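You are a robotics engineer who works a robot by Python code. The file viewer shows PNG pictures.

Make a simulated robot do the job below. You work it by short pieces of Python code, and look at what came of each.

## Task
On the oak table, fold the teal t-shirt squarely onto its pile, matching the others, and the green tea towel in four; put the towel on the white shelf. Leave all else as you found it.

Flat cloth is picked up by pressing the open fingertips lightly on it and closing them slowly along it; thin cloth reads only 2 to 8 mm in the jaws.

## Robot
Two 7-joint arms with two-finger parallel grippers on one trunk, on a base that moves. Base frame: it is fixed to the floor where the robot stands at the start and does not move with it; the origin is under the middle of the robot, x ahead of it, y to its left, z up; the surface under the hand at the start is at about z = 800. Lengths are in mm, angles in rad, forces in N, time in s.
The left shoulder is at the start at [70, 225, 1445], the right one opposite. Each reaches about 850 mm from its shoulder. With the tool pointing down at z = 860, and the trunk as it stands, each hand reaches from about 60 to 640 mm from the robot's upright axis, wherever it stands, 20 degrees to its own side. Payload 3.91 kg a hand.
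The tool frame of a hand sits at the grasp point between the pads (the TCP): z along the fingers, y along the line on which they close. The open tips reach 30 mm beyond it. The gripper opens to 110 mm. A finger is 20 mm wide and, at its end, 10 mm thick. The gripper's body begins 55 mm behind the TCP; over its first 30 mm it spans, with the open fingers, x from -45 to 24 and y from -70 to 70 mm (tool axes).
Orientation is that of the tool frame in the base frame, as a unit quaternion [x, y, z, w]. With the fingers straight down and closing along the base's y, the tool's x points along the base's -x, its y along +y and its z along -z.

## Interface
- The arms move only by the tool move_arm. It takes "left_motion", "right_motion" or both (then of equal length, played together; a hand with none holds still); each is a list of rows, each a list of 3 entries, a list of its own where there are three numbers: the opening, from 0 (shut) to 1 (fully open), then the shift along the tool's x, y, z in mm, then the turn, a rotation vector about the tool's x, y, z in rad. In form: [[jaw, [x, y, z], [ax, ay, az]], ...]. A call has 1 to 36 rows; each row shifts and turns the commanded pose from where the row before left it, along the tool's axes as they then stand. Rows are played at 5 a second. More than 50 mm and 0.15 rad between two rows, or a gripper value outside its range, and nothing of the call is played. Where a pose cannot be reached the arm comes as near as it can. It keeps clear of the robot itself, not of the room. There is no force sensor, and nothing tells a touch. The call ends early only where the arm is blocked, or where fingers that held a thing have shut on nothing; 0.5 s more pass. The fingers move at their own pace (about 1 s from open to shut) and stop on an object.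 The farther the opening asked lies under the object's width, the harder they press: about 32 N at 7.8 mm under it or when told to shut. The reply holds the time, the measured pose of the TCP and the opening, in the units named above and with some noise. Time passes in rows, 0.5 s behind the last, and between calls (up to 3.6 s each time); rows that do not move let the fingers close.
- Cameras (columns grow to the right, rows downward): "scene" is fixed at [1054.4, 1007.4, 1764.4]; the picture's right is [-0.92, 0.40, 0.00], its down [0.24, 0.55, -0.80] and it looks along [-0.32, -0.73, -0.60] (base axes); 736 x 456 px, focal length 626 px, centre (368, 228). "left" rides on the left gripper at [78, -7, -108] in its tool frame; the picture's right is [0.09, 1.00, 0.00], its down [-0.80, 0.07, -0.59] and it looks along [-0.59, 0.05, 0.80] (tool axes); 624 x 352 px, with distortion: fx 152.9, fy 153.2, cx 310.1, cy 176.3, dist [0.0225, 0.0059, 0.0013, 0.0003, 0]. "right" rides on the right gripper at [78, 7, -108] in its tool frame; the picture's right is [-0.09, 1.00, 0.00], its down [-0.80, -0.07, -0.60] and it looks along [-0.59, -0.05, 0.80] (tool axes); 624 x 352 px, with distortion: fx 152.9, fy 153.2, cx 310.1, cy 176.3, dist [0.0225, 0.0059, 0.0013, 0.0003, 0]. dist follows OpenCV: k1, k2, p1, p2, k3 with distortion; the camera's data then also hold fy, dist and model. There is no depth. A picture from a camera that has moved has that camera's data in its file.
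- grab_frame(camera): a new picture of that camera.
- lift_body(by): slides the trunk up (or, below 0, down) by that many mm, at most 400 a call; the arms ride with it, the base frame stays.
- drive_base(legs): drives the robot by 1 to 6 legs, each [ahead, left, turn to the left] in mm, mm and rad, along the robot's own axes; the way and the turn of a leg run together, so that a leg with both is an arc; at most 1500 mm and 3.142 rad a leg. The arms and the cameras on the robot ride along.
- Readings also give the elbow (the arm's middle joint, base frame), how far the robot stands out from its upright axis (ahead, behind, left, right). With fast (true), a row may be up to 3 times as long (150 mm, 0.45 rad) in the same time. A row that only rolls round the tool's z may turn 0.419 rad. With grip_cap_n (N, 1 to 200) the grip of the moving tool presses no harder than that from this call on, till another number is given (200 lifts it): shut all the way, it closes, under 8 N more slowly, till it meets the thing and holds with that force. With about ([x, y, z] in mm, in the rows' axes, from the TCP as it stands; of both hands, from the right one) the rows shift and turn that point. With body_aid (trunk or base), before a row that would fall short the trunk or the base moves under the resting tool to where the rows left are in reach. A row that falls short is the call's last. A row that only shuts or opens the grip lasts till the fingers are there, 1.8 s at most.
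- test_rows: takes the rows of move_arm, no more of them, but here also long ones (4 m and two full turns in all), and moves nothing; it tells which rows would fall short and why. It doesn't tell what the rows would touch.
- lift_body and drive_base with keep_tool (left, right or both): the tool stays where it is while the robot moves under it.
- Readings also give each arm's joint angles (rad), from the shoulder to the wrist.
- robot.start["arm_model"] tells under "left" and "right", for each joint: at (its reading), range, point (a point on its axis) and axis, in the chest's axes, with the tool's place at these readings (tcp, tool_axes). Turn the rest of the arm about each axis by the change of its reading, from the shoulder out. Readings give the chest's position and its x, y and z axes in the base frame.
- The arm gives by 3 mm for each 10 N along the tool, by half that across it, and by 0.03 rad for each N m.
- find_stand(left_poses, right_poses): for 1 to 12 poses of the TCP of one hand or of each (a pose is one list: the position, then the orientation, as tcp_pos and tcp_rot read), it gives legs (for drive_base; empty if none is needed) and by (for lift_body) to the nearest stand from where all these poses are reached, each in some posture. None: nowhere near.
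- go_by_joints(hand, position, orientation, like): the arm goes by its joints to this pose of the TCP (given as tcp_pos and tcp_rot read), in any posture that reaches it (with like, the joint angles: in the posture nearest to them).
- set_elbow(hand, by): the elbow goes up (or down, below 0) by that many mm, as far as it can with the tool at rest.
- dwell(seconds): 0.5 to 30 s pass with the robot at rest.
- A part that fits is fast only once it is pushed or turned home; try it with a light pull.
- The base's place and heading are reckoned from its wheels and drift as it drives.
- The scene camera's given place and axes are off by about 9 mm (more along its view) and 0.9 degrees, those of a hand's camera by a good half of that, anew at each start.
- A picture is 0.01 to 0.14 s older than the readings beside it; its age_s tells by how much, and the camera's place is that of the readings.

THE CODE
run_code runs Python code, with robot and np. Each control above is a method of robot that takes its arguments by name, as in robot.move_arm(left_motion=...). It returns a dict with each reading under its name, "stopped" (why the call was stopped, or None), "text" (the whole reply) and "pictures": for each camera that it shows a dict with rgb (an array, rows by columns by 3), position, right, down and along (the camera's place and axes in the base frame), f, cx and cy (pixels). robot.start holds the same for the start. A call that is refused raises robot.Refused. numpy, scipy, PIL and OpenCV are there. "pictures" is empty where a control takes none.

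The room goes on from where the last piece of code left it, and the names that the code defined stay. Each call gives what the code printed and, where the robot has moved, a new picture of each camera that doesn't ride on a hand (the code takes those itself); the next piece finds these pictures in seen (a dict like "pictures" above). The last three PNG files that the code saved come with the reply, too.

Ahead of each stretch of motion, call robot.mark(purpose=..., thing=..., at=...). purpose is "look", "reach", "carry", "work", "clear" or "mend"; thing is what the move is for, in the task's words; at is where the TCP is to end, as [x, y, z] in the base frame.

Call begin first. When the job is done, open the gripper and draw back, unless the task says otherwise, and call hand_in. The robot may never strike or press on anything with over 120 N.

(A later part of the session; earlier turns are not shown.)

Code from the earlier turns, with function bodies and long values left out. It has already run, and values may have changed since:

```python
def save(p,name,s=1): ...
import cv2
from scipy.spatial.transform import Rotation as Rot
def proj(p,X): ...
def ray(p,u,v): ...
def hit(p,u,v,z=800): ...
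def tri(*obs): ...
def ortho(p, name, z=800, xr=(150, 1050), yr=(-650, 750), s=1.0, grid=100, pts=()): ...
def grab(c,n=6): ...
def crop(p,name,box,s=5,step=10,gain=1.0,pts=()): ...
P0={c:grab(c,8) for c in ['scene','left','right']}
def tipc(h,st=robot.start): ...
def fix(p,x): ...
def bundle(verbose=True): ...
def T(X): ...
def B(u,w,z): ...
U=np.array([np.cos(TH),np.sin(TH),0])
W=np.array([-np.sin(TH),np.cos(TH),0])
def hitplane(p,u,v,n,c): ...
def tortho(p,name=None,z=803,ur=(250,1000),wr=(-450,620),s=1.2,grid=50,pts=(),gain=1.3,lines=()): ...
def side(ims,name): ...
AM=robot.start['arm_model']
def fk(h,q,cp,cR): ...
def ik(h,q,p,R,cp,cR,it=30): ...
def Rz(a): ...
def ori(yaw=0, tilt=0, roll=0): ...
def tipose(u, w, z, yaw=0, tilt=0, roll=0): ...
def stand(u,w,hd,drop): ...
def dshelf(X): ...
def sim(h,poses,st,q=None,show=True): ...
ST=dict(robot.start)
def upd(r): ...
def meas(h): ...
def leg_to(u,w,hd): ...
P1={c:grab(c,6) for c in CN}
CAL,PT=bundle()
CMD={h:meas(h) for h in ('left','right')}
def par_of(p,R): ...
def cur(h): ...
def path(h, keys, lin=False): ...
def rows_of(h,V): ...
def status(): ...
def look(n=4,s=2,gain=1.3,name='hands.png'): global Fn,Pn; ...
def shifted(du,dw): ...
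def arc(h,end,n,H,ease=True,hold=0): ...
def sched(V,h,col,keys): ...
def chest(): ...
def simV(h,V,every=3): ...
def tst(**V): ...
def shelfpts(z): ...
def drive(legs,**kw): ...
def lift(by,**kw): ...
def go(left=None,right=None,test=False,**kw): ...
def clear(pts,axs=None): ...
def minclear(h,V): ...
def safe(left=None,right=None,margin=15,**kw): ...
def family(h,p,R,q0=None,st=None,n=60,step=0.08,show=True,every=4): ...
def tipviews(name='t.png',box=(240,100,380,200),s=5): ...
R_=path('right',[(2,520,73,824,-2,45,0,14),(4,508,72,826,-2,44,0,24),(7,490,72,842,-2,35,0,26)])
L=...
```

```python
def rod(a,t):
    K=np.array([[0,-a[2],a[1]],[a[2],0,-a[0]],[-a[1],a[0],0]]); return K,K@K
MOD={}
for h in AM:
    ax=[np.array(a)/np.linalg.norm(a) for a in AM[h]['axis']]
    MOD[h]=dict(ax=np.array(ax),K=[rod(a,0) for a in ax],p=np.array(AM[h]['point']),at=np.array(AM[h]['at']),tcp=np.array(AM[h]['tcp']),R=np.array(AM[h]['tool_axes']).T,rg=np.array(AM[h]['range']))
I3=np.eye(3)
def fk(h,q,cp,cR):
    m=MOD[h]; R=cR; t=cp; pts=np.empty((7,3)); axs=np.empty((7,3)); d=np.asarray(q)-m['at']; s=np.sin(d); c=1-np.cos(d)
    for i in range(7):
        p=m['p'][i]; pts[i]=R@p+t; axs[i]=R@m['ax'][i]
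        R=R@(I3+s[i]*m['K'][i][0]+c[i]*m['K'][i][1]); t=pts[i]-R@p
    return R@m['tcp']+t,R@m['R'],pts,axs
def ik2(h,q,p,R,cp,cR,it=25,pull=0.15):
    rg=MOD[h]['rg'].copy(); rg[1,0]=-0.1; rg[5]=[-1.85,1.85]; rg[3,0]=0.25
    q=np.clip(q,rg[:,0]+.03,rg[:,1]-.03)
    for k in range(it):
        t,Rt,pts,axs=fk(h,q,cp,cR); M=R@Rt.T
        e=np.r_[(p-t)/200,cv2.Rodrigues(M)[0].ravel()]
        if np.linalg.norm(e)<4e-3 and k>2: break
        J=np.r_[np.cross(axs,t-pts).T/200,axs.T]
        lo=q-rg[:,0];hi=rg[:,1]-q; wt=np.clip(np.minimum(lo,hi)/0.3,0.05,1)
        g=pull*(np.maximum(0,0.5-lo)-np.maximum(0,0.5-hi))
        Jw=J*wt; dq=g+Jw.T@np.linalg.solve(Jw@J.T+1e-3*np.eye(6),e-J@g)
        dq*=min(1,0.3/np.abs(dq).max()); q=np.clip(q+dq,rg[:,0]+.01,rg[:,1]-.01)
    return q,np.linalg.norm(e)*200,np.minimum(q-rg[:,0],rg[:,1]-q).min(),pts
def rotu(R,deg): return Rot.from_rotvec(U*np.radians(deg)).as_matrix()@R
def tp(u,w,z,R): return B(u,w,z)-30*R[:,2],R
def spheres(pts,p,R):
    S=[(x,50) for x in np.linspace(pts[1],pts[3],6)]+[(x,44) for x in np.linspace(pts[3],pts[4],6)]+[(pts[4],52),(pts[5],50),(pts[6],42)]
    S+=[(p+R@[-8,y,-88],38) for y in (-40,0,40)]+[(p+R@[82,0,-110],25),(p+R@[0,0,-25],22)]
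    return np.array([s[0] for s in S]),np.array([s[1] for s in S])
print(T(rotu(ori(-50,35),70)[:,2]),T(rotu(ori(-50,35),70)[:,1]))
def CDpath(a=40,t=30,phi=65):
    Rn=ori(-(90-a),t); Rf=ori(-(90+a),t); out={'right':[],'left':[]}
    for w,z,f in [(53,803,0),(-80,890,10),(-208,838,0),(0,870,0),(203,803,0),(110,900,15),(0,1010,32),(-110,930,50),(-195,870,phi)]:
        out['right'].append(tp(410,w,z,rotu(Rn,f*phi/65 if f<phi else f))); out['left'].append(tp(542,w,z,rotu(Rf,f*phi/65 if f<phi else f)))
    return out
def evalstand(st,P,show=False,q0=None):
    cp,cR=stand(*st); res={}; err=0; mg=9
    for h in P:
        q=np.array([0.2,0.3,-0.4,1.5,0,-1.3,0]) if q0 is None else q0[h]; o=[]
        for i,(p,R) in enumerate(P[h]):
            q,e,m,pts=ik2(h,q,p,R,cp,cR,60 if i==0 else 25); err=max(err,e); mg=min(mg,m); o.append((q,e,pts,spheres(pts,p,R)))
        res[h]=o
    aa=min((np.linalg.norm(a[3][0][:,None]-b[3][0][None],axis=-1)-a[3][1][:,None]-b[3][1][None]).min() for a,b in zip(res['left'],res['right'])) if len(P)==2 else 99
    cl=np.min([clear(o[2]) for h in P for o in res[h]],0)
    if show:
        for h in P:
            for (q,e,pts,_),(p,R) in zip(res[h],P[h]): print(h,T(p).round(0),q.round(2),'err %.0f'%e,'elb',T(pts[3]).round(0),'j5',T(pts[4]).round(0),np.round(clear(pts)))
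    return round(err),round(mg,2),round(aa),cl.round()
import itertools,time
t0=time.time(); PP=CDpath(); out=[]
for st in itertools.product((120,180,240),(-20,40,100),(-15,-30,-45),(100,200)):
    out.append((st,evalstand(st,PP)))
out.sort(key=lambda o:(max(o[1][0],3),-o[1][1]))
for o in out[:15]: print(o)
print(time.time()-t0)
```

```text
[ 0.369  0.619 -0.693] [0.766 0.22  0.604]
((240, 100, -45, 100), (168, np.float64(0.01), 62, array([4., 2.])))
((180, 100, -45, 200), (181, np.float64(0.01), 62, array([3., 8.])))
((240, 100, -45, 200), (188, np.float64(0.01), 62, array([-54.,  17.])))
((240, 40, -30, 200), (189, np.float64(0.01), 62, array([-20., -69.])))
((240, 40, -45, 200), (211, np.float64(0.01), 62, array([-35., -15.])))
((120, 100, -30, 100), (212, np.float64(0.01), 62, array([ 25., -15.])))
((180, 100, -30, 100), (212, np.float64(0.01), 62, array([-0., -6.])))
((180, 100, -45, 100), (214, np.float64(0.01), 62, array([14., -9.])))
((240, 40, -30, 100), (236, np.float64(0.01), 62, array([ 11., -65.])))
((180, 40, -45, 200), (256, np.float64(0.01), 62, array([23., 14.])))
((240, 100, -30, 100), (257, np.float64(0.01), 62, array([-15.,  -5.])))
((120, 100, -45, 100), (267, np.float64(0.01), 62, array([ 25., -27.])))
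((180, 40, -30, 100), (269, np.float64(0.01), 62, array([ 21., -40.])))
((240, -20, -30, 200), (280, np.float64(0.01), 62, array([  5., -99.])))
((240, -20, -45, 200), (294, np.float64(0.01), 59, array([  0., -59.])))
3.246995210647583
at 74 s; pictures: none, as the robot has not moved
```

```python
print(evalstand((180,100,-45,200),PP,True)); print(evalstand((180,40,-30,100),PP,True))
```

```text
right [400.  64. 829.] [ 0.49 -0.02 -1.84  1.8  -0.05 -1.84  1.96] err 9 elb [ 184. -188.  978.] j5 [311.  68. 988.] [348. 179.]
right [400. -73. 918.] [ 0.29  0.37 -1.31  2.27  0.04 -1.82  1.41] err 0 elb [  68. -236.  972.] j5 [ 284.  -71. 1063.] [325. 131.]
right [ 400. -197.  864.] [ 0.3   0.62 -1.18  2.18  0.04 -1.56  1.29] err 0 elb [  16. -281. 1004.] j5 [ 272. -156. 1019.] [366.  86.]
right [400.  11. 896.] [ 0.53  0.11 -1.7   2.06 -0.   -1.84  1.78] err 42 elb [ 167. -224.  984.] j5 [ 305.   20. 1042.] [321. 143.]
right [400. 214. 829.] [ 0.26 -0.09 -1.94  1.46 -0.24 -1.84  2.23] err 174 elb [ 152. -126.  956.] j5 [276. 126. 905.] [433. 241.]
right [400. 114. 928.] [ 0.32 -0.09 -1.65  2.   -0.05 -1.84  1.85] err 35 elb [ 168. -142.  963.] j5 [ 307.   81. 1074.] [313. 225.]
right [ 400.   -4. 1038.] [ 0.05 -0.05 -1.1   2.42  0.1  -1.84  1.21] err 80 elb [ 111. -104.  947.] j5 [ 289.  -40. 1162.] [305. 258.]
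right [ 400. -123.  956.] [-0.18 -0.09 -0.57  2.29  0.72 -1.84  0.15] err 64 elb [ 71. -57. 949.] j5 [ 303. -139. 1095.] [368. 165.]
right [ 400. -214.  891.] [ 0.01 -0.09 -0.08  1.96  0.78 -1.84 -0.31] err 181 elb [ 107. -105.  947.] j5 [ 307. -286. 1042.] [469.   8.]
left [552.  64. 829.] [-0.46  0.89  0.13  2.09 -1.34 -0.23  0.29] err 0 elb [ 508.  421. 1069.] j5 [ 649.  173. 1048.] [ 47. 484.]
left [552. -73. 918.] [ 0.92  0.98 -1.08  2.01 -1.37 -0.05  1.03] err 0 elb [ 664.  271. 1143.] j5 [ 640.  -13. 1160.] [  3. 325.]
left [ 552. -197.  864.] [ 0.88  0.66 -1.13  1.63 -1.16 -0.18  0.79] err 0 elb [ 648.  190. 1096.] j5 [ 649.  -95. 1088.] [ 23. 222.]
left [552.  11. 896.] [ 0.58  1.43 -1.01  2.24 -0.94  0.03  0.75] err 0 elb [ 626.  388. 1202.] j5 [ 635.  113. 1126.] [ 32. 430.]
left [552. 214. 829.] [ 0.25  1.9  -1.39  2.17 -0.31  0.28  0.26] err 0 elb [ 582.  426. 1322.] j5 [ 621.  305. 1066.] [ 54. 576.]
left [552. 114. 928.] [ 0.4   1.72 -0.77  2.39 -1.1   0.17  0.84] err 0 elb [ 601.  419. 1279.] j5 [ 624.  152. 1179.] [ 46. 501.]
left [ 552.   -4. 1038.] [ 2.1   0.93 -2.03  2.15 -1.38  0.6   1.35] err 1 elb [ 672.  249. 1337.] j5 [ 596.  -22. 1289.] [ 79. 338.]
left [ 552. -123.  956.] [ 1.88  0.18 -2.26  1.44 -1.32  0.86  1.29] err 0 elb [ 619.   33. 1323.] j5 [ 578. -212. 1183.] [130. 155.]
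left [ 552. -214.  891.] [ 1.8  -0.09 -2.56  0.88 -0.1   1.62  2.12] err 170 elb [ 569.  -26. 1296.] j5 [ 631. -274. 1170.] [155.  32.]
(181, np.float64(0.01), 62, array([3., 8.]))
right [400.  64. 829.] [ 0.39 -0.09 -1.87  1.43 -0.12 -1.72  2.3 ] err 6 elb [ 245. -205. 1069.] j5 [ 327.   61. 1006.] [349. 162.]
right [400. -73. 918.] [ 0.37  0.46 -1.53  2.1  -0.14 -1.68  2.05] err 0 elb [ 158. -341. 1086.] j5 [ 310.  -99. 1090.] [324.  26.]
right [ 400. -197.  864.] [ 0.54  0.7  -1.63  2.02 -0.19 -1.49  2.11] err 0 elb [ 146. -407. 1137.] j5 [ 310. -188. 1053.] [366. -40.]
right [400.  11. 896.] [ 0.47  0.09 -1.81  1.78 -0.01 -1.84  2.13] err 9 elb [ 239. -262. 1075.] j5 [ 321.   11. 1060.] [325. 105.]
right [400. 214. 829.] [ 0.22 -0.09 -1.96  1.1  -0.08 -1.8   2.31] err 269 elb [ 201. -181. 1054.] j5 [267.  57. 910.] [447. 176.]
right [400. 114. 928.] [ 0.33 -0.08 -1.72  1.73 -0.1  -1.78  2.21] err 0 elb [ 231. -199. 1063.] j5 [ 323.   69. 1095.] [316. 168.]
right [ 400.   -4. 1038.] [ 0.01  0.27 -1.21  2.35 -0.02 -1.77  1.7 ] err 0 elb [ 107. -250. 1051.] j5 [ 293.  -75. 1178.] [313. 117.]
right [ 400. -123.  956.] [-0.42 -0.09 -0.57  2.21  1.46 -1.72 -0.48] err 11 elb [  53. -104. 1067.] j5 [ 329. -132. 1134.] [368. 163.]
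right [ 400. -214.  891.] [-0.23 -0.09  0.02  1.89  1.27 -1.84 -0.78] err 145 elb [ 100. -144. 1049.] j5 [ 341. -298. 1056.] [449.  -3.]
left [552.  64. 829.] [-0.13  0.67 -0.21  1.66 -1.37 -0.4  -0.14] err 1 elb [ 435.  364. 1108.] j5 [ 648.  186. 1039.] [ 55. 484.]
left [552. -73. 918.] [ 0.74  0.69 -1.1   1.72 -1.36 -0.24  0.64] err 0 elb [ 589.  268. 1173.] j5 [ 652.  -10. 1153.] [ 21. 325.]
left [ 552. -197.  864.] [ 0.73  0.37 -1.12  1.29 -1.12 -0.27  0.36] err 0 elb [ 569.  180. 1138.] j5 [ 652.  -88. 1082.] [ 48. 222.]
left [552.  11. 896.] [ 0.45  1.04 -0.99  1.89 -1.07 -0.1   0.35] err 0 elb [ 550.  374. 1201.] j5 [ 643.  116. 1122.] [ 24. 430.]
left [552. 214. 829.] [ 0.11  1.42 -1.04  1.75 -0.69  0.23 -0.05] err 0 elb [ 515.  446. 1286.] j5 [ 627.  303. 1065.] [ 54. 566.]
left [552. 114. 928.] [ 0.43  1.24 -0.9   2.04 -1.31 -0.1   0.48] err 0 elb [ 542.  412. 1249.] j5 [ 643.  156. 1173.] [ 26. 501.]
left [ 552.   -4. 1038.] [ 1.7   0.71 -1.92  1.98 -1.36  0.34  1.16] err 0 elb [ 650.  237. 1370.] j5 [ 613.  -35. 1291.] [ 79. 332.]
left [ 552. -123.  956.] [ 1.58 -0.08 -2.22  1.15 -1.38  0.67  1.09] err 1 elb [ 591.   16. 1336.] j5 [ 588. -226. 1184.] [153. 141.]
left [ 552. -214.  891.] [ 1.51 -0.09 -2.56  0.58 -0.05  1.57  2.05] err 228 elb [ 591.   18. 1312.] j5 [ 745. -185. 1183.] [100. 128.]
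(269, np.float64(0.01), 62, array([ 21., -40.]))
at 74 s; pictures: none, as the robot has not moved
```

```python
def plan(yn,tn,yf,tf,phi,part):
    Rn=ori(yn,tn); Rf=ori(yf,tf); out={'right':[],'left':[]}
    K={'C':[(53,803,0),(-80,890,0),(-208,838,0)],'D1':[(203,803,0),(150,880,0.1),(90,965,0.25)],'D2':[(-90,965,0.45),(-150,915,0.75),(-190,868,1)]}
    for pt in part:
        for w,z,f in K[pt]:
            out['right'].append(tp(412,w,z,rotu(Rn,f*phi))); out['left'].append(tp(544,w,z,rotu(Rf,f*phi)))
    return out
rng=np.random.default_rng(0); t0=time.time(); out=[]
def score(e): return max(e[0]-3,0)*1.0+max(0,0.12-e[1])*200+max(0,20-e[2])+max(0,30-e[3][0])+max(0,25-e[3][1])
def trial(x):
    yn,tn,yf,tf,u0,w0,hd,dr,dw=x
    e1=evalstand((u0,w0,hd,dr),plan(yn,tn,yf,tf,55,['D1','C'])); e2=evalstand((u0,w0-dw,hd,dr),plan(yn,tn,yf,tf,55,['D2']))
    return score(e1)+score(e2),x.round(0),e1,e2
lo=np.array([-70,22,-125,18,40,40,-40,0,100]);hi=np.array([-30,40,-70,35,220,220,5,200,260])
while time.time()-t0<25: out.append(trial(rng.uniform(lo,hi)))
out.sort(key=lambda o:o[0])
while time.time()-t0<60:
    out.append(trial(np.clip(out[rng.integers(5)][1]+rng.normal(size=9)*(hi-lo)*0.1,lo,hi))); out.sort(key=lambda o:o[0])
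print(len(out))
for o in out[:8]: print(o)
```

```text
1917
(np.float64(15.999999999999996), array([-30.,  36., -84.,  35., 220., 220., -40.,   0., 220.]), (1, np.float64(0.05), 45, array([130., 188.])), (1, np.float64(0.11), 45, array([151.,  25.])))
(np.float64(15.999999999999996), array([-30.,  36., -70.,  35., 220., 217., -40.,   3., 198.]), (1, np.float64(0.05), 34, array([155., 180.])), (1, np.float64(0.11), 34, array([174.,  26.])))
(np.float64(15.999999999999998), array([-30.,  36., -75.,  35., 220., 220., -38.,   0., 214.]), (1, np.float64(0.04), 37, array([148., 178.])), (1, np.float64(0.12), 37, array([166.,  25.])))
(np.float64(17.999999999999996), array([-30.,  38., -77.,  35., 220., 220., -40.,   6., 202.]), (1, np.float64(0.05), 41, array([145., 180.])), (1, np.float64(0.1), 41, array([163.,  32.])))
(np.float64(17.999999999999996), array([-30.,  37., -74.,  35., 219., 220., -40.,   0., 208.]), (1, np.float64(0.04), 37, array([149., 189.])), (1, np.float64(0.11), 37, array([167.,  29.])))
(np.float64(17.999999999999996), array([-30.,  37., -70.,  34., 215., 220., -40.,   0., 205.]), (1, np.float64(0.04), 37, array([155., 190.])), (0, np.float64(0.11), 37, array([174.,  30.])))
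(np.float64(17.999999999999996), array([-30.,  36., -74.,  35., 220., 220., -40.,   2., 225.]), (1, np.float64(0.05), 37, array([149., 186.])), (0, np.float64(0.1), 37, array([168.,  26.])))
(np.float64(17.999999999999996), array([-30.,  37., -77.,  35., 220., 220., -40.,   0., 237.]), (1, np.float64(0.05), 40, array([144., 188.])), (1, np.float64(0.1), 40, array([163.,  26.])))
at 74 s; pictures: none, as the robot has not moved
```

```python
cp,cR=chest()
def boxlines(lo,hi):
    c=np.array(list(itertools.product(*zip(lo,hi)))); L=[]
    for a in c:
        for b in c:
            if (a!=b).sum()==1: L.append(np.linspace(a,b,8))
    return np.concatenate(L)
X=np.r_[boxlines((-80,-140,-170),(150,140,100)),boxlines((-210,-70,-900),(-80,70,-100))]@cR.T+cp
crop(Pn['scene'],'a.png',(440,0,736,330),4,gain=2,step=20,pts=proj(Fn['scene'],X))
```

```text
at 74 s; pictures: a.png
```

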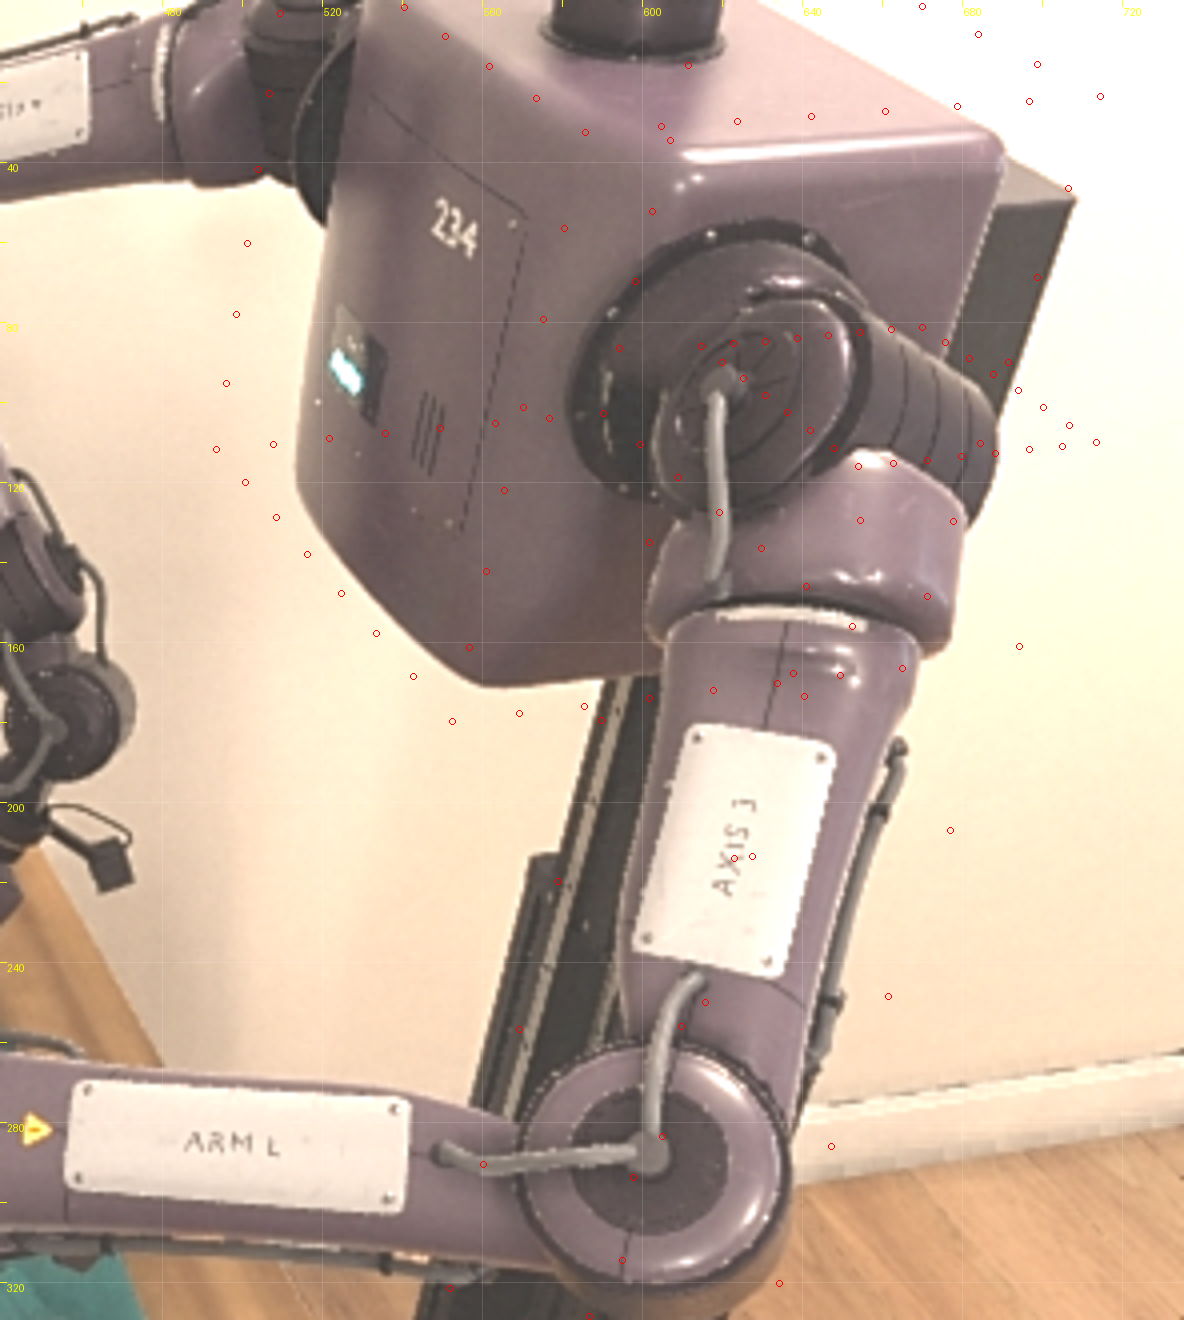

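```python
BODY=[np.array([[-60,145],[-135,135],[-172,95]]),np.array([[-215,-78],[-72,72],[-1300,60]])]
def dbody(S,cp,cR):
    X=(S[0][3:]-cp)@cR
    return min((np.linalg.norm(np.maximum(0,np.maximum(b[:,0]-X,X-b[:,1])),axis=-1)-S[1][3:]).min() for b in BODY)
def evalstand(st,P,show=False,q0=None):
    cp,cR=stand(*st); res={}; err=0; mg=9
    for h in P:
        q=np.array([0.2,0.3,-0.4,1.5,0,-1.3,0]) if q0 is None else np.array(q0[h]); o=[]
        for i,(p,R) in enumerate(P[h]):
            q,e,m,pts=ik2(h,q,p,R,cp,cR,60 if i==0 else 25); err=max(err,e); mg=min(mg,m); o.append((q,e,pts,spheres(pts,p,R)))
        res[h]=o
    aa=min((np.linalg.norm(a[3][0][:,None]-b[3][0][None],axis=-1)-a[3][1][:,None]-b[3][1][None]).min() for a,b in zip(res['left'],res['right'])) if len(P)==2 else 99
    bd=min(dbody(o[3],cp,cR) for h in P for o in res[h])
    cl=np.min([clear(o[2]) for h in P for o in res[h]],0)
    if show:
        for h in P:
            for (q,e,pts,S_),(p,R) in zip(res[h],P[h]): print(h,T(p).round(0),q.round(2),'err %.0f'%e,'elb',T(pts[3]).round(0),'j5',T(pts[4]).round(0),np.round(clear(pts)),round(dbody(S_,cp,cR)))
    return round(err),float(round(mg,2)),round(aa),cl.round(),round(bd)
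def score(e): return max(e[0]-3,0)*1.0+max(0,0.15-e[1])*200+max(0,30-e[2])+max(0,40-e[3][0])+max(0,40-e[3][1])+max(0,25-e[4])
def trial(x):
    yn,tn,yf,tf,u0,w0,hd,dr,dw=x
    e1=evalstand((u0,w0,hd,dr),plan(yn,tn,yf,tf,55,['D1','C'])); e2=evalstand((u0,w0-dw,hd,dr),plan(yn,tn,yf,tf,55,['D2']))
    return round(score(e1)+score(e2),1),x.round(0),e1,e2
lo=np.array([-60,25,-110,22,100,100,-60,0,0]);hi=np.array([-20,42,-70,42,240,380,-10,150,300])
t0=time.time(); out=[]
while time.time()-t0<25: out.append(trial(rng.uniform(lo,hi)))
out.sort(key=lambda o:o[0])
while time.time()-t0<70:
    out.append(trial(np.clip(out[rng.integers(8)][1]+rng.normal(size=9)*(hi-lo)*0.1,lo,hi))); out.sort(key=lambda o:o[0])
for o in out[:8]: print(o)
yn,tn,yf,tf,u0,w0,hd,dr,dw=out[0][1]
evalstand((u0,w0,hd,dr),plan(yn,tn,yf,tf,55,['C','D1']),True); evalstand((u0,w0-dw,hd,dr),plan(yn,tn,yf,tf,55,['D2']),True)
```

```text
(2.0, array([-20.,  42., -85.,  42., 186., 273., -59.,   3., 258.]), (1, 0.15, 65, array([118., 197.]), 37), (0, 0.14, 65, array([121.,  41.]), 44))
(4.0, array([-21.,  42., -77.,  41., 190., 270., -60.,   6., 291.]), (1, 0.16, 55, array([148., 198.]), 30), (1, 0.13, 55, array([161.,  41.]), 49))
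(4.0, array([-20.,  42., -82.,  42., 177., 296., -60.,   8., 300.]), (1, 0.15, 61, array([125., 197.]), 43), (0, 0.13, 61, array([134.,  40.]), 44))
(4.0, array([-20.,  42., -84.,  42., 203., 290., -60.,  16., 300.]), (0, 0.15, 64, array([118., 197.]), 41), (1, 0.13, 64, array([128.,  40.]), 46))
(4.0, array([-20.,  42., -81.,  40., 185., 286., -60.,   8., 300.]), (0, 0.16, 61, array([128., 197.]), 44), (1, 0.13, 61, array([138.,  41.]), 46))
(4.0, array([-20.,  42., -83.,  39., 188., 281., -60.,   0., 287.]), (0, 0.15, 62, array([123., 197.]), 42), (1, 0.13, 62, array([132.,  42.]), 44))
(4.0, array([-21.,  42., -82.,  42., 183., 264., -60.,   4., 278.]), (0, 0.14, 61, array([127., 199.]), 27), (1, 0.14, 61, array([136.,  43.]), 46))
(4.0, array([-22.,  42., -82.,  39., 189., 271., -60.,   0., 299.]), (0, 0.15, 59, array([128., 200.]), 29), (1, 0.13, 59, array([140.,  44.]), 50))
right [393.  60. 825.] [-0.23  0.19 -0.97  1.37  0.28 -0.36  0.07] err 0 elb [ -34.  125. 1149.] j5 [ 211.  125. 1001.] [402. 458.] 64
right [393. -73. 912.] [-0.12  0.35 -0.74  1.66 -0.07 -0.61  0.24] err 0 elb [ -59.   65. 1156.] j5 [ 202.  -14. 1072.] [378. 325.] 95
right [ 393. -201.  860.] [ 0.16  0.29 -0.61  1.21 -0.33 -0.38  0.29] err 0 elb [  -4.    4. 1158.] j5 [ 209. -142. 1035.] [429. 197.] 86
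right [393. 210. 825.] [-0.38  0.02 -1.18  1.21  0.58 -0.23 -0.03] err 0 elb [ -12.  192. 1160.] j5 [ 216.  275. 1010.] [402. 464.] 26
right [393. 155. 903.] [-0.39  0.2  -1.11  1.66  0.47 -0.52 -0.04] err 0 elb [ -60.  165. 1163.] j5 [ 207.  208. 1073.] [374. 464.] 65
right [393.  91. 988.] [-0.39  0.29 -0.89  2.    0.11 -0.86  0.16] err 0 elb [ -82.  145. 1167.] j5 [ 201.  117. 1139.] [360. 464.] 78
left [542.  73. 825.] [-0.48  0.27 -0.1   1.52 -0.31 -0.24  0.03] err 0 elb [ 423.  468. 1176.] j5 [ 526.  261. 1009.] [170. 530.] 87
left [542. -60. 912.] [-0.23  0.2  -0.2   1.62 -0.3  -0.59  0.12] err 0 elb [ 438.  398. 1151.] j5 [ 530.  139. 1072.] [143. 397.] 73
left [ 542. -188.  860.] [ 0.23  0.05 -0.37  0.99 -0.18 -0.44  0.08] err 0 elb [ 465.  258. 1154.] j5 [ 528.    8. 1031.] [159. 269.] 43
left [542. 223. 825.] [-0.82  0.49 -0.06  1.6  -0.23  0.06  0.15] err 0 elb [ 442.  555. 1247.] j5 [ 526.  396. 1025.] [162. 680.] 124
left [542. 168. 904.] [-0.87  0.54 -0.01  1.95 -0.29 -0.33  0.28] err 0 elb [ 452.  564. 1260.] j5 [ 532.  342. 1100.] [136. 615.] 132
left [542. 104. 991.] [-0.66  0.58  0.02  2.2  -0.64 -0.8   0.63] err 0 elb [ 484.  531. 1232.] j5 [ 557.  259. 1185.] [113. 535.] 138
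right [393. -93. 988.] [-0.58  0.16 -0.84  1.99  0.03 -0.85  0.14] err 0 elb [ -77.  -47. 1185.] j5 [ 201.  -96. 1142.] [380. 206.] 60
right [ 393. -160.  936.] [-0.39  0.04 -0.4   1.72 -0.85 -0.76  0.73] err 0 elb [ -25.  -82. 1157.] j5 [ 201. -237. 1075.] [425. 130.] 44
right [ 393. -204.  886.] [-0.11  0.05 -0.31  1.3  -1.12 -0.52  0.91] err 0 elb [  14. -156. 1142.] j5 [ 207. -326. 1016.] [475.  41.] 47
left [542. -81. 994.] [-0.71  0.04  0.4   2.26 -1.12 -1.06  0.41] err 0 elb [ 339.  236. 1203.] j5 [ 551.   45. 1193.] [121. 326.] 52
left [ 542. -150.  945.] [-0.33  0.04  0.14  1.92 -1.1  -1.52  0.51] err 0 elb [ 386.  145. 1152.] j5 [ 563.  -80. 1139.] [135. 219.] 48
left [ 542. -197.  897.] [-0.05  0.07 -0.07  1.51 -0.94 -1.68  0.52] err 0 elb [ 434.   76. 1142.] j5 [ 565. -173. 1091.] [177. 127.] 51
at 74 s; pictures: none, as the robot has not moved
```

```python
def plan(yn,tn,yf,tf,phi,part,zn=0,zf=0):
    Rn=ori(yn,tn); Rf=ori(yf,tf); out={'right':[],'left':[]}
    K={'C':[(53,803,0),(-80,890,0),(-208,838,0)],'D1':[(203,803,0),(150,880,0.05),(90,965,0.2)],'D2':[(-90,965,0.35),(-150,915,0.7),(-190,868,1)]}
    for pt in part:
        for w,z,f in K[pt]:
            out['right'].append(tp(412,w,z,Rz(np.radians(zn*f))@rotu(Rn,f*phi))); out['left'].append(tp(544,w,z,Rz(np.radians(zf*f))@rotu(Rf,f*phi)))
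    return out
def trial(x):
    yn,tn,yf,tf,u0,w0,hd,dr,dw,zn,zf=x
    e1=evalstand((u0,w0,hd,dr),plan(yn,tn,yf,tf,PHI,['D1','C'],zn,zf)); e2=evalstand((u0,w0-dw,hd,dr),plan(yn,tn,yf,tf,PHI,['D2'],zn,zf))
    return round(score(e1)+score(e2),1),x.round(0),e1,e2
PHI=60
lo=np.array([-48,28,-115,28,100,150,-75,0,100,-25,-25]);hi=np.array([-40,40,-95,40,220,400,-30,100,340,25,25])
t0=time.time(); out=[]
while time.time()-t0<25: out.append(trial(rng.uniform(lo,hi)))
out.sort(key=lambda o:o[0])
while time.time()-t0<75:
    out.append(trial(np.clip(out[rng.integers(8)][1]+rng.normal(size=11)*(hi-lo)*0.12,lo,hi))); out.sort(key=lambda o:o[0])
for o in out[:8]: print(o)
yn,tn,yf,tf,u0,w0,hd,dr,dw,zn,zf=out[0][1]
evalstand((u0,w0,hd,dr),plan(yn,tn,yf,tf,PHI,['C','D1'],zn,zf),True); evalstand((u0,w0-dw,hd,dr),plan(yn,tn,yf,tf,PHI,['D2'],zn,zf),True)
```

```text
(12.0, array([-40.,  34., -98.,  37., 220., 323., -63.,  17., 265., -22.,  25.]), (1, 0.16, 37, array([ 74., 219.]), 45), (1, 0.09, 37, array([45., 82.]), 33))
(12.0, array([-40.,  34., -97.,  39., 220., 318., -66.,  22., 306., -25.,  24.]), (0, 0.18, 37, array([ 77., 219.]), 38), (1, 0.09, 36, array([41., 85.]), 38))
(12.0, array([-41.,  31., -98.,  37., 220., 348., -69.,  23., 284., -25.,  21.]), (1, 0.15, 34, array([ 68., 215.]), 43), (1, 0.09, 33, array([44., 77.]), 33))
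(12.0, array([-40.,  33., -96.,  37., 220., 296., -60.,  17., 328., -25.,  25.]), (1, 0.15, 33, array([ 83., 217.]), 29), (0, 0.09, 33, array([48., 48.]), 41))
(12.0, array([-42.,  35., -98.,  37., 219., 341., -67.,  13., 274., -15.,  25.]), (1, 0.18, 39, array([ 72., 222.]), 44), (1, 0.09, 38, array([46., 64.]), 35))
(12.0, array([-40.,  36., -99.,  37., 220., 316., -65.,   4., 285., -14.,  25.]), (1, 0.16, 42, array([ 75., 221.]), 36), (1, 0.09, 41, array([45., 68.]), 38))
(14.0, array([ -41.,   36., -104.,   40.,  215.,  342.,  -68.,    6.,  145.,  -25.,   25.]), (0, 0.16, 45, array([ 60., 223.]), 40), (1, 0.08, 44, array([ 48., 104.]), 36))
(14.0, array([-40.,  32., -99.,  39., 212., 323., -69.,  20., 208., -18.,  16.]), (1, 0.16, 39, array([ 70., 215.]), 40), (1, 0.08, 38, array([44., 57.]), 36))
right [399.  64. 828.] [-0.13  0.21 -1.09  1.44  0.5  -0.66  0.28] err 0 elb [  -2.  164. 1132.] j5 [ 256.  167. 1010.] [366. 479.] 68
right [399. -69. 915.] [-0.04  0.3  -0.78  1.68  0.1  -0.9   0.37] err 0 elb [ -16.  120. 1137.] j5 [ 249.   29. 1081.] [340. 346.] 87
right [ 399. -197.  863.] [ 0.2   0.2  -0.57  1.21 -0.2  -0.68  0.39] err 0 elb [  42.   67. 1141.] j5 [ 254.  -98. 1045.] [388. 218.] 70
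right [399. 214. 828.] [-0.26  0.06 -1.37  1.3   0.86 -0.56  0.21] err 0 elb [  19.  224. 1136.] j5 [ 261.  319. 1016.] [366. 525.] 40
right [399. 160. 905.] [-0.23  0.19 -1.32  1.68  0.9  -0.8   0.05] err 0 elb [ -10.  197. 1136.] j5 [ 262.  267. 1082.] [338. 525.] 63
right [400.  96. 992.] [-0.19  0.23 -1.14  2.    0.83 -1.16  0.01] err 0 elb [ -17.  176. 1135.] j5 [ 268.  189. 1157.] [323. 492.] 47
left [547.  71. 827.] [-0.41  0.21 -0.05  1.55 -0.48 -0.45 -0.07] err 0 elb [ 463.  477. 1151.] j5 [ 570.  251. 1013.] [131. 518.] 76
left [547. -62. 914.] [-0.1   0.15 -0.14  1.57 -0.53 -0.76  0.09] err 0 elb [ 485.  389. 1131.] j5 [ 577.  124. 1078.] [ 95. 385.] 64
left [ 547. -190.  862.] [ 0.39  0.03 -0.35  0.85 -0.36 -0.54  0.05] err 0 elb [ 514.  246. 1158.] j5 [ 574.   -8. 1042.] [113. 257.] 41
left [547. 221. 827.] [-0.79  0.49 -0.06  1.71 -0.36 -0.15  0.07] err 0 elb [ 498.  581. 1227.] j5 [ 571.  387. 1031.] [118. 668.] 123
left [546. 167. 905.] [-0.78  0.52 -0.01  1.99 -0.46 -0.45  0.26] err 0 elb [ 508.  580. 1229.] j5 [ 576.  335. 1100.] [ 92. 609.] 129
left [545. 103. 992.] [-0.45  0.48  0.02  2.16 -1.02 -0.91  0.84] err 0 elb [ 531.  513. 1180.] j5 [ 602.  236. 1188.] [ 70. 527.] 122
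right [399. -87. 992.] [ 0.07  0.36 -1.48  2.04  0.55 -1.27  0.76] err 0 elb [ -17. -167. 1141.] j5 [ 246.  -58. 1153.] [337. 200.] 43
right [ 397. -155.  941.] [-0.44 -0.02 -0.42  1.87 -0.68 -1.11  1.05] err 1 elb [  12.   -3. 1148.] j5 [ 229. -183. 1100.] [390. 181.] 33
right [ 394. -200.  890.] [-0.18  0.02 -0.22  1.48 -1.13 -0.75  1.47] err 1 elb [  34.  -78. 1129.] j5 [ 208. -284. 1035.] [453.  83.] 42
left [545. -82. 994.] [-0.49 -0.09 -0.04  2.26  1.46 -1.53 -2.01] err 49 elb [ 371.  194. 1155.] j5 [ 504.  -56. 1192.] [104. 311.] 23
left [ 547. -152.  945.] [-0.2   0.17 -0.35  1.86  1.03 -1.79 -0.93] err 0 elb [ 473.  153. 1134.] j5 [ 500. -131. 1126.] [181. 204.] 66
left [ 551. -200.  895.] [ 0.04 -0.05 -0.09  1.42  0.22 -1.84 -0.26] err 7 elb [ 452.   62. 1130.] j5 [ 555. -199. 1078.] [183. 106.] 30
at 74 s; pictures: none, as the robot has not moved
```

```python
L0=fix(P0['left'],CAL['left']); R0_=fix(P0['right'],CAL['right']); L1=fix(P1['left'],CAL['left'])
print('legs',[T(hit(L0,*q,0)).round(0) for q in [(339.5,131.5),(348,134.5),(208,95),(437,161)]])
for z in (200,250): print('base',z,[(hit(L0,*q,z)).round(0) for q in [(205,0),(228,45),(257,76),(288,78),(313,64),(333,32),(336,0)]])
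def plan(yn,tn,yf,tf,phi,part,zn=0,zf=0):
    Rn=ori(yn,tn); Rf=ori(yf,tf); out={'right':[],'left':[]}
    K={'C':[(53,803,0),(-10,900,0),(-78,1020,0),(-140,930,0),(-200,840,0)],'D1':[(215,803,0),(160,870,0.05),(100,935,0.25)],'D2':[(-85,935,0.25),(-135,905,0.65),(-180,872,1)]}
    for pt in part:
        for w,z,f in K[pt]:
            out['right'].append(tp(412,w,z,Rz(np.radians(zn*f))@rotu(Rn,f*phi))); out['left'].append(tp(542,w,z,Rz(np.radians(zf*f))@rotu(Rf,f*phi)))
    return out
def trial(x):
    yn,tn,yf,tf,u0,w0,hd,dr,zn,zf=x
    Pc=plan(yn,tn,yf,tf,PHI,['C'],zn,zf); P1_=plan(yn,tn,yf,tf,PHI,['D1'],zn,zf); P2_=plan(yn,tn,yf,tf,PHI,['D2'],zn,zf)
    for h in P1_: P1_[h]=P1_[h]+[(p+185*W,R) for p,R in P2_[h]]
    e1=evalstand((u0,w0,hd,dr),Pc); e2=evalstand((u0,w0,hd,dr),P1_); e3=evalstand((u0,w0-185,hd,dr),P2_)
    return round(score(e1)+score(e2)+max(0,40-e3[3][1]),1),x.round(0),e1,e2,e3
PHI=55
lo=np.array([-46,28,-110,28,140,200,-70,0,-25,-25]);hi=np.array([-38,38,-92,38,200,340,-40,80,25,25])
t0=time.time(); out=[]
while time.time()-t0<20: out.append(trial(rng.uniform(lo,hi)))
out.sort(key=lambda o:o[0])
while time.time()-t0<70:
    out.append(trial(np.clip(out[rng.integers(8)][1]+rng.normal(size=10)*(hi-lo)*0.12,lo,hi))); out.sort(key=lambda o:o[0])
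for o in out[:8]: print(o)
```

```text
legs [array([482., 537.,   0.]), array([486., 610.,   0.]), array([ 502., -395.,    0.]), array([ 493., 1440.,    0.])]
base 200 [array([  29., -270.,  200.]), array([ 154., -214.,  200.]), array([260., -96., 200.]), array([253.,  62., 200.]), array([184., 185., 200.]), array([ 64., 263., 200.]), array([-27., 258., 200.])]
base 250 [array([  37., -247.,  250.]), array([ 155., -194.,  250.]), array([255., -83., 250.]), array([249.,  67., 250.]), array([183., 184., 250.]), array([ 70., 258., 250.]), array([-16., 253., 250.])]
(14.0, array([-39.,  35., -97.,  38., 190., 291., -58.,  47., -16., -17.]), (1, 0.15, 43, array([ 67., 226.]), 45), (1, 0.08, 43, array([ 44., 271.]), 25), (1, 0.07, 44, array([43., 86.]), 30))
(14.0, array([-38.,  34., -95.,  38., 200., 298., -56.,  36., -12., -13.]), (1, 0.15, 43, array([ 77., 224.]), 45), (1, 0.08, 43, array([ 41., 258.]), 34), (1, 0.01, 43, array([68., 73.]), 24))
(14.0, array([ -39.,   36., -100.,   38.,  190.,  314.,  -59.,   46.,  -15.,  -19.]), (1, 0.16, 50, array([ 59., 227.]), 47), (1, 0.08, 49, array([ 44., 273.]), 34), (1, 0.07, 49, array([44., 88.]), 32))
(14.0, array([-38.,  34., -94.,  37., 190., 296., -57.,  37., -18., -25.]), (1, 0.15, 41, array([ 79., 225.]), 49), (1, 0.08, 40, array([ 49., 278.]), 28), (1, 0.08, 40, array([48., 93.]), 33))
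(14.0, array([-40.,  35., -97.,  37., 200., 309., -63.,  45., -18., -19.]), (0, 0.15, 43, array([ 67., 227.]), 45), (1, 0.08, 43, array([ 40., 275.]), 32), (1, 0.08, 43, array([39., 90.]), 33))
(14.0, array([-38.,  34., -95.,  38., 199., 291., -55.,  32., -18., -13.]), (1, 0.15, 43, array([ 77., 224.]), 43), (1, 0.08, 42, array([ 45., 276.]), 31), (1, 0.02, 42, array([71., 91.]), 24))
(14.0, array([-39.,  35., -93.,  37., 187., 297., -61.,  42., -25., -14.]), (0, 0.15, 41, array([ 78., 227.]), 46), (1, 0.08, 38, array([ 46., 278.]), 25), (1, 0.07, 38, array([44., 93.]), 29))
(14.0, array([-38.,  36., -95.,  37., 196., 314., -61.,  44.,  -5., -24.]), (1, 0.15, 44, array([ 74., 228.]), 49), (1, 0.08, 35, array([ 43., 243.]), 36), (1, 0.08, 35, array([42., 58.]), 36))
at 74 s; pictures: none, as the robot has not moved
```

```python
robot.mark(purpose='clear',thing='teal t-shirt',at=tipose(563,420,868,0,3)[0].round().tolist())
lift(61)
SC=(190,300,-58,40); cpn,cRn=stand(*SC); cp,cR=chest()
PRE={'right':tipose(400,75,885,-40,35),'left':tipose(525,75,885,-96,37)}
TG={}
for h in PRE:
    q,e,m,pts=ik2(h,np.array([0,0.3,-0.5,1.5,0,-0.8,0]),*PRE[h],cpn,cRn,100)
    p,R,_,_=fk(h,q,cp,cR); TG[h]=(p,R,q); print(h,q.round(2),e,par_of(p,R).round(0))
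for h in PRE:
    q0=np.array(ST[h+'_joint angles'])
    for s in np.linspace(0,1,6):
        p,R,pts,_=fk(h,q0+(TG[h][2]-q0)*s,cp,cR); print(h,par_of(p,R).round(0),np.round(clear(pts)),round(dbody(spheres(pts,p,R),cp,cR)))
# sweep of the arms during the drive
for s in np.linspace(0,1,6):
    st=stand(136+s*54,198+s*102,-58*s,40)
    print([np.round(clear(fk(h,TG[h][2],*st)[2])) for h in TG])
```

```text
None [175.1, 166.9, 1404.9]
left cmd [563.2 420.2 867.3   0.3   3.   -0.1  30. ] meas [563.2 420.2 867.3   0.3   3.   -0.1] open 29.2 q [ 0.55  0.75 -0.96  1.55 -1.26 -0.7   2.02] elb [ 333.  616. 1214.]
right cmd [491.   72.1 901.6  -2.1  35.2   0.   26. ] meas [491.   72.1 901.6  -2.1  35.2   0. ] open 24.0 q [ 1.23  0.64 -2.3   2.09 -0.35 -1.24  2.5 ] elb [ 437. -195. 1308.]
right [-0.25  0.18 -1.17  1.79  0.94 -0.81 -0.1 ] 0.03778923945863018 [437. 257. 884.  18.  35.  -0.]
left [-0.55  0.46 -0.06  1.99 -0.6  -0.58  0.3 ] 0.00729551924192965 [502. 364. 884. -38.  37.   0.]
right [489.  71. 902.  -2.  35.   0.] [267. 173.] 94
right [440. 198. 895.   8.  30.  -9.] [287. 198.] 84
right [415. 298. 918.  13.  32. -18.] [320. 225.] 76
right [424. 347. 942.  13.  37. -23.] [322. 251.] 74
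right [446. 333. 934.  13.  40. -17.] [314. 277.] 78
right [437. 257. 884.  18.  35.  -0.] [332. 303.] 62
left [561. 420. 868.   0.   3.   0.] [100. 787.] 155
left [539. 349. 861. -11.   7.  11.] [138. 750.] 148
left [525. 304. 865. -19.  16.  17.] [177. 731.] 141
left [519. 292. 874. -24.  25.  18.] [208. 733.] 133
left [514. 312. 880. -29.  33.  13.] [231. 754.] 126
left [502. 364. 884. -38.  37.   0.] [259. 789.] 119
[array([331., 304.]), array([256., 789.])]
[array([319., 328.]), array([209., 748.])]
[array([315., 363.]), array([174., 699.])]
[array([320., 401.]), array([148., 646.])]
[array([332., 440.]), array([124., 592.])]
[array([351., 488.]), array([111., 541.])]
at 75 s; pictures: scene
```

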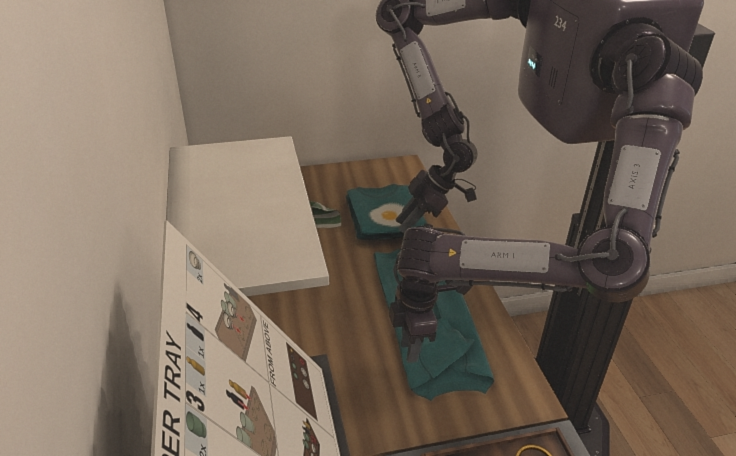

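```python
robot.mark(purpose='reach',thing='teal t-shirt (both hem corners)',at=tipose(405,55,803,-40,35)[0].round().tolist())
def byjoints(h,p,R,like):
    r=upd(robot.go_by_joints(hand=h,position=list(map(float,p)),orientation=Rot.from_matrix(R).as_quat().tolist(),like=list(map(float,like))))
    CMD[h]=meas(h); print(r['stopped'],r['time_s']); status(); return r
p,R=tipose(437,205,890,18,35); q,e,m,pts=ik2('right',np.array([-0.2,0.3,-0.9,1.8,0.6,-0.8,0]),p,R,*chest(),100); print(q,e)
byjoints('right',p,R,q)
L=path('left',[(10,502,364,884,-38,37,0,30)]); R_=path('right',[(10,437,245,886,18,35,0,30)])
safe(L,R_)
```

```text
[-0.337  0.323 -1.067  1.939  0.844 -0.803 -0.075] 0.0030224542175020033
None 78.8
left cmd [563.2 420.2 867.3   0.3   3.   -0.1  30. ] meas [562.7 420.  868.    0.3   3.1   0.1] open 29.2 q [ 0.55  0.75 -0.96  1.55 -1.27 -0.7   2.02] elb [ 333.  615. 1214.]
right cmd [436.7 204.8 889.7  18.2  34.9  -0.1  26. ] meas [436.7 204.8 889.7  18.2  34.9  -0.1] open 24.0 q [-0.36  0.32 -1.05  1.95  0.83 -0.8  -0.09] elb [ 115. -106. 1129.]
every row is in reach {'left': array([120., 777.]), 'right': array([330., 266.])}
left 10 rows, max step 9.8 mm 0.089 rad
right 10 rows, max step 4.0 mm 0.000 rad
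left cmd [502. 364. 884. -38.  37.   0.  30.] meas [501.2 363.9 885.  -38.1  37.3   0.2] open 29.2 q [ 0.23  1.18 -1.24  2.02 -0.05 -0.44  0.91] elb [ 238.  692. 1277.]
right cmd [437. 245. 886.  18.  35.   0.  30.] meas [436.9 245.3 886.2  17.8  34.7   0.1] open 30.0 q [-0.31  0.18 -1.11  1.83  0.92 -0.78 -0.15] elb [ 123.  -67. 1118.]
at 82 s; pictures: scene
```

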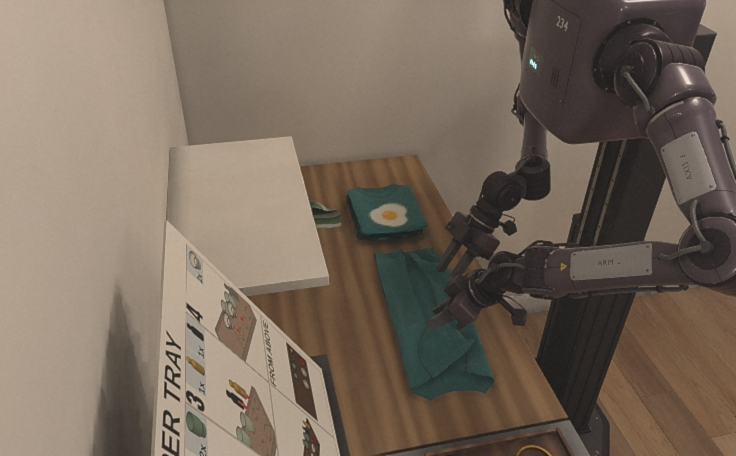

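```python
print(T(fk('left',TG['left'][2],*chest())[2][3]))
r=upd(robot.set_elbow(hand='left',by=-110)); CMD['left']=meas('left'); status()
for s in np.linspace(0,1,6):
    st=stand(136+s*54,198+s*102,-58*s,40); c=[np.round(clear(fk(h,ST[h+'_joint angles'],*st)[2])) for h in TG]; print(c)
    assert min(x.min() for x in c)>50
drive([leg_to(190,300,-58)]); look()
```

```text
[  78.592  555.278 1164.623]
left cmd [500.7 363.7 884.2 -38.2  37.2   0.3  30. ] meas [500.7 363.7 884.2 -38.2  37.2   0.3] open 29.2 q [-0.54  0.53 -0.1   1.99 -0.57 -0.55  0.34] elb [  85.  571. 1172.]
right cmd [437. 245. 886.  18.  35.   0.  30.] meas [436.8 244.9 886.   17.8  34.7   0.1] open 30.0 q [-0.31  0.18 -1.1   1.83  0.92 -0.78 -0.15] elb [ 124.  -65. 1119.]
[array([329., 302.]), array([257., 789.])]
[array([319., 330.]), array([210., 749.])]
[array([318., 369.]), array([175., 700.])]
[array([325., 401.]), array([148., 647.])]
[array([339., 440.]), array([122., 593.])]
[array([359., 488.]), array([109., 542.])]
None base [187.8 295.6   0. ] -56.7
left cmd [526.6  82.3 884.8 -95.1  37.2   0.   30. ] meas [526.6  82.3 884.8 -95.1  37.2   0. ] open 29.2 q [-0.54  0.53 -0.11  1.99 -0.56 -0.56  0.35] elb [ 473.  544. 1172.]
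right cmd [392.1  71.4 886.2 -38.9  35.1   0.3  30. ] meas [392.1  71.4 886.2 -38.9  35.1   0.3] open 30.0 q [-0.31  0.19 -1.11  1.83  0.92 -0.78 -0.15] elb [ -39.  164. 1119.]
at 87 s; pictures: scene, hands.png
```

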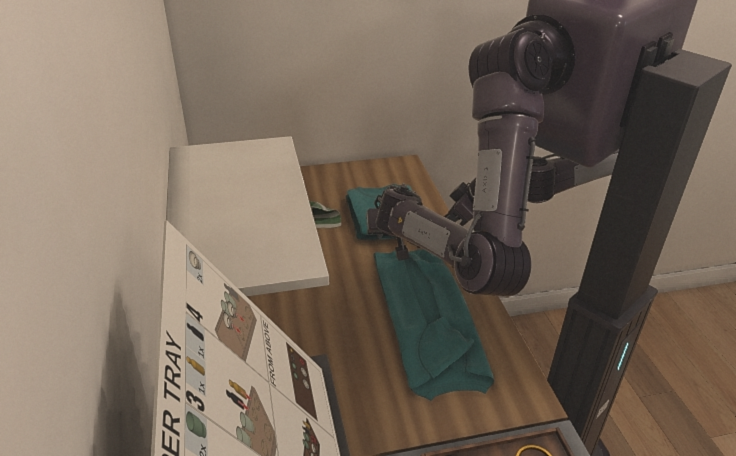

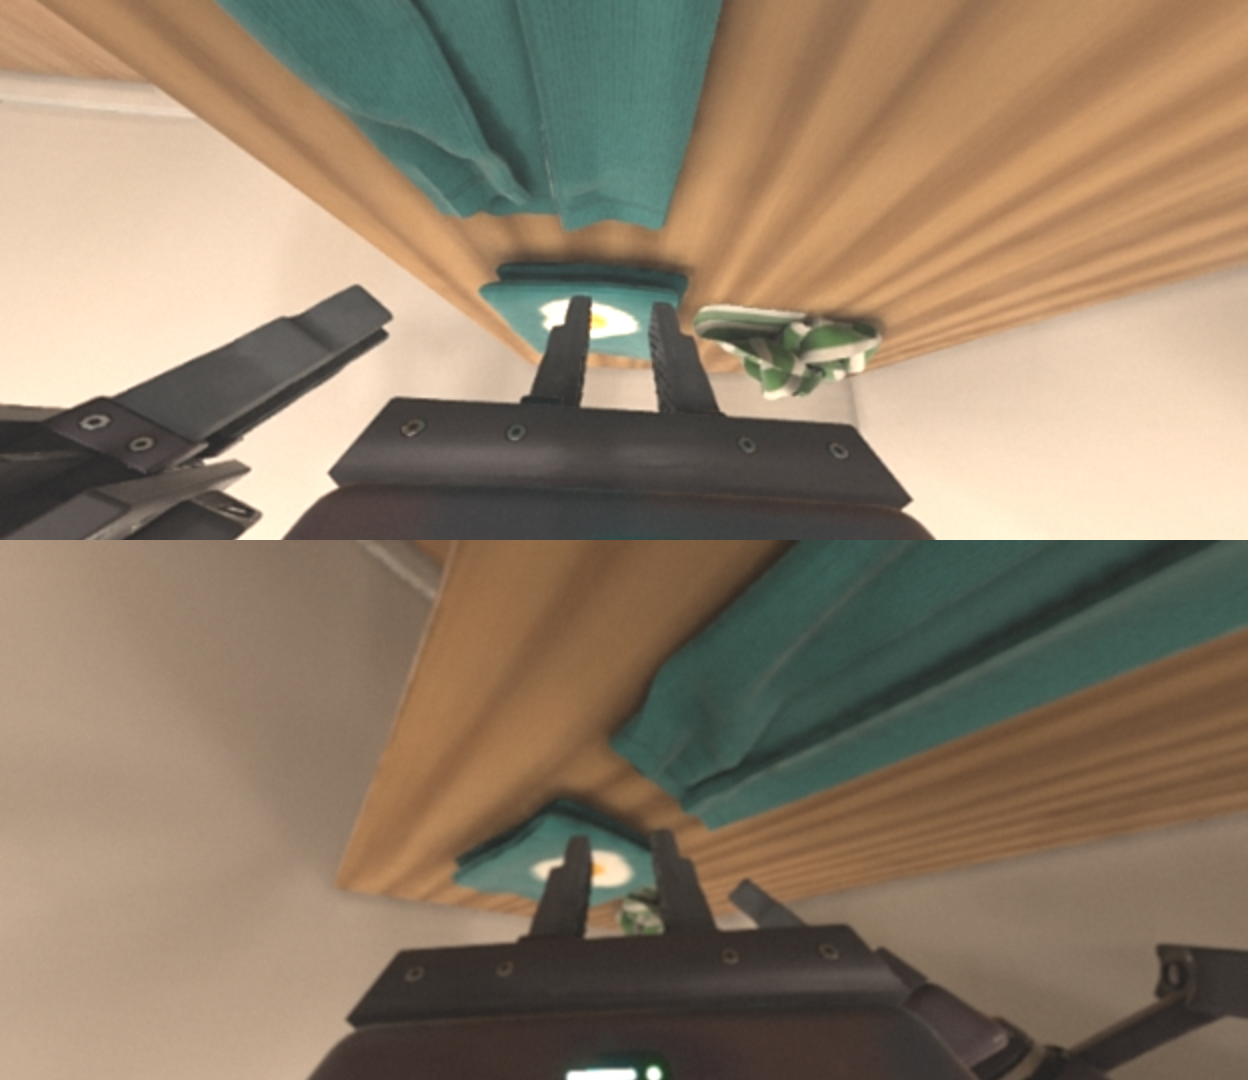

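```python
side([tortho(Fn[c],None,805,(270,600),(-30,260),1.8,gain=g,lines=[[(296,-30),(296,260)],[(393,42),(543,33),(551,170)]]) for c,g in (('scene',1.6),('left',1.4),('right',1.9))],'a.png')
side([tortho(Fn[c],None,833,(330,620),(-280,20),1.8,gain=g,pts=[(475.6,-75.1),(425,-226.8),(525,-230)]) for c,g in (('scene',1.6),('left',1.4),('right',1.9))],'b.png')
crop(Pn['left'],'c.png',(150,30,460,210),5,gain=1.4,step=10)
```

```text
at 87 s; pictures: a.png, b.png, c.png
```

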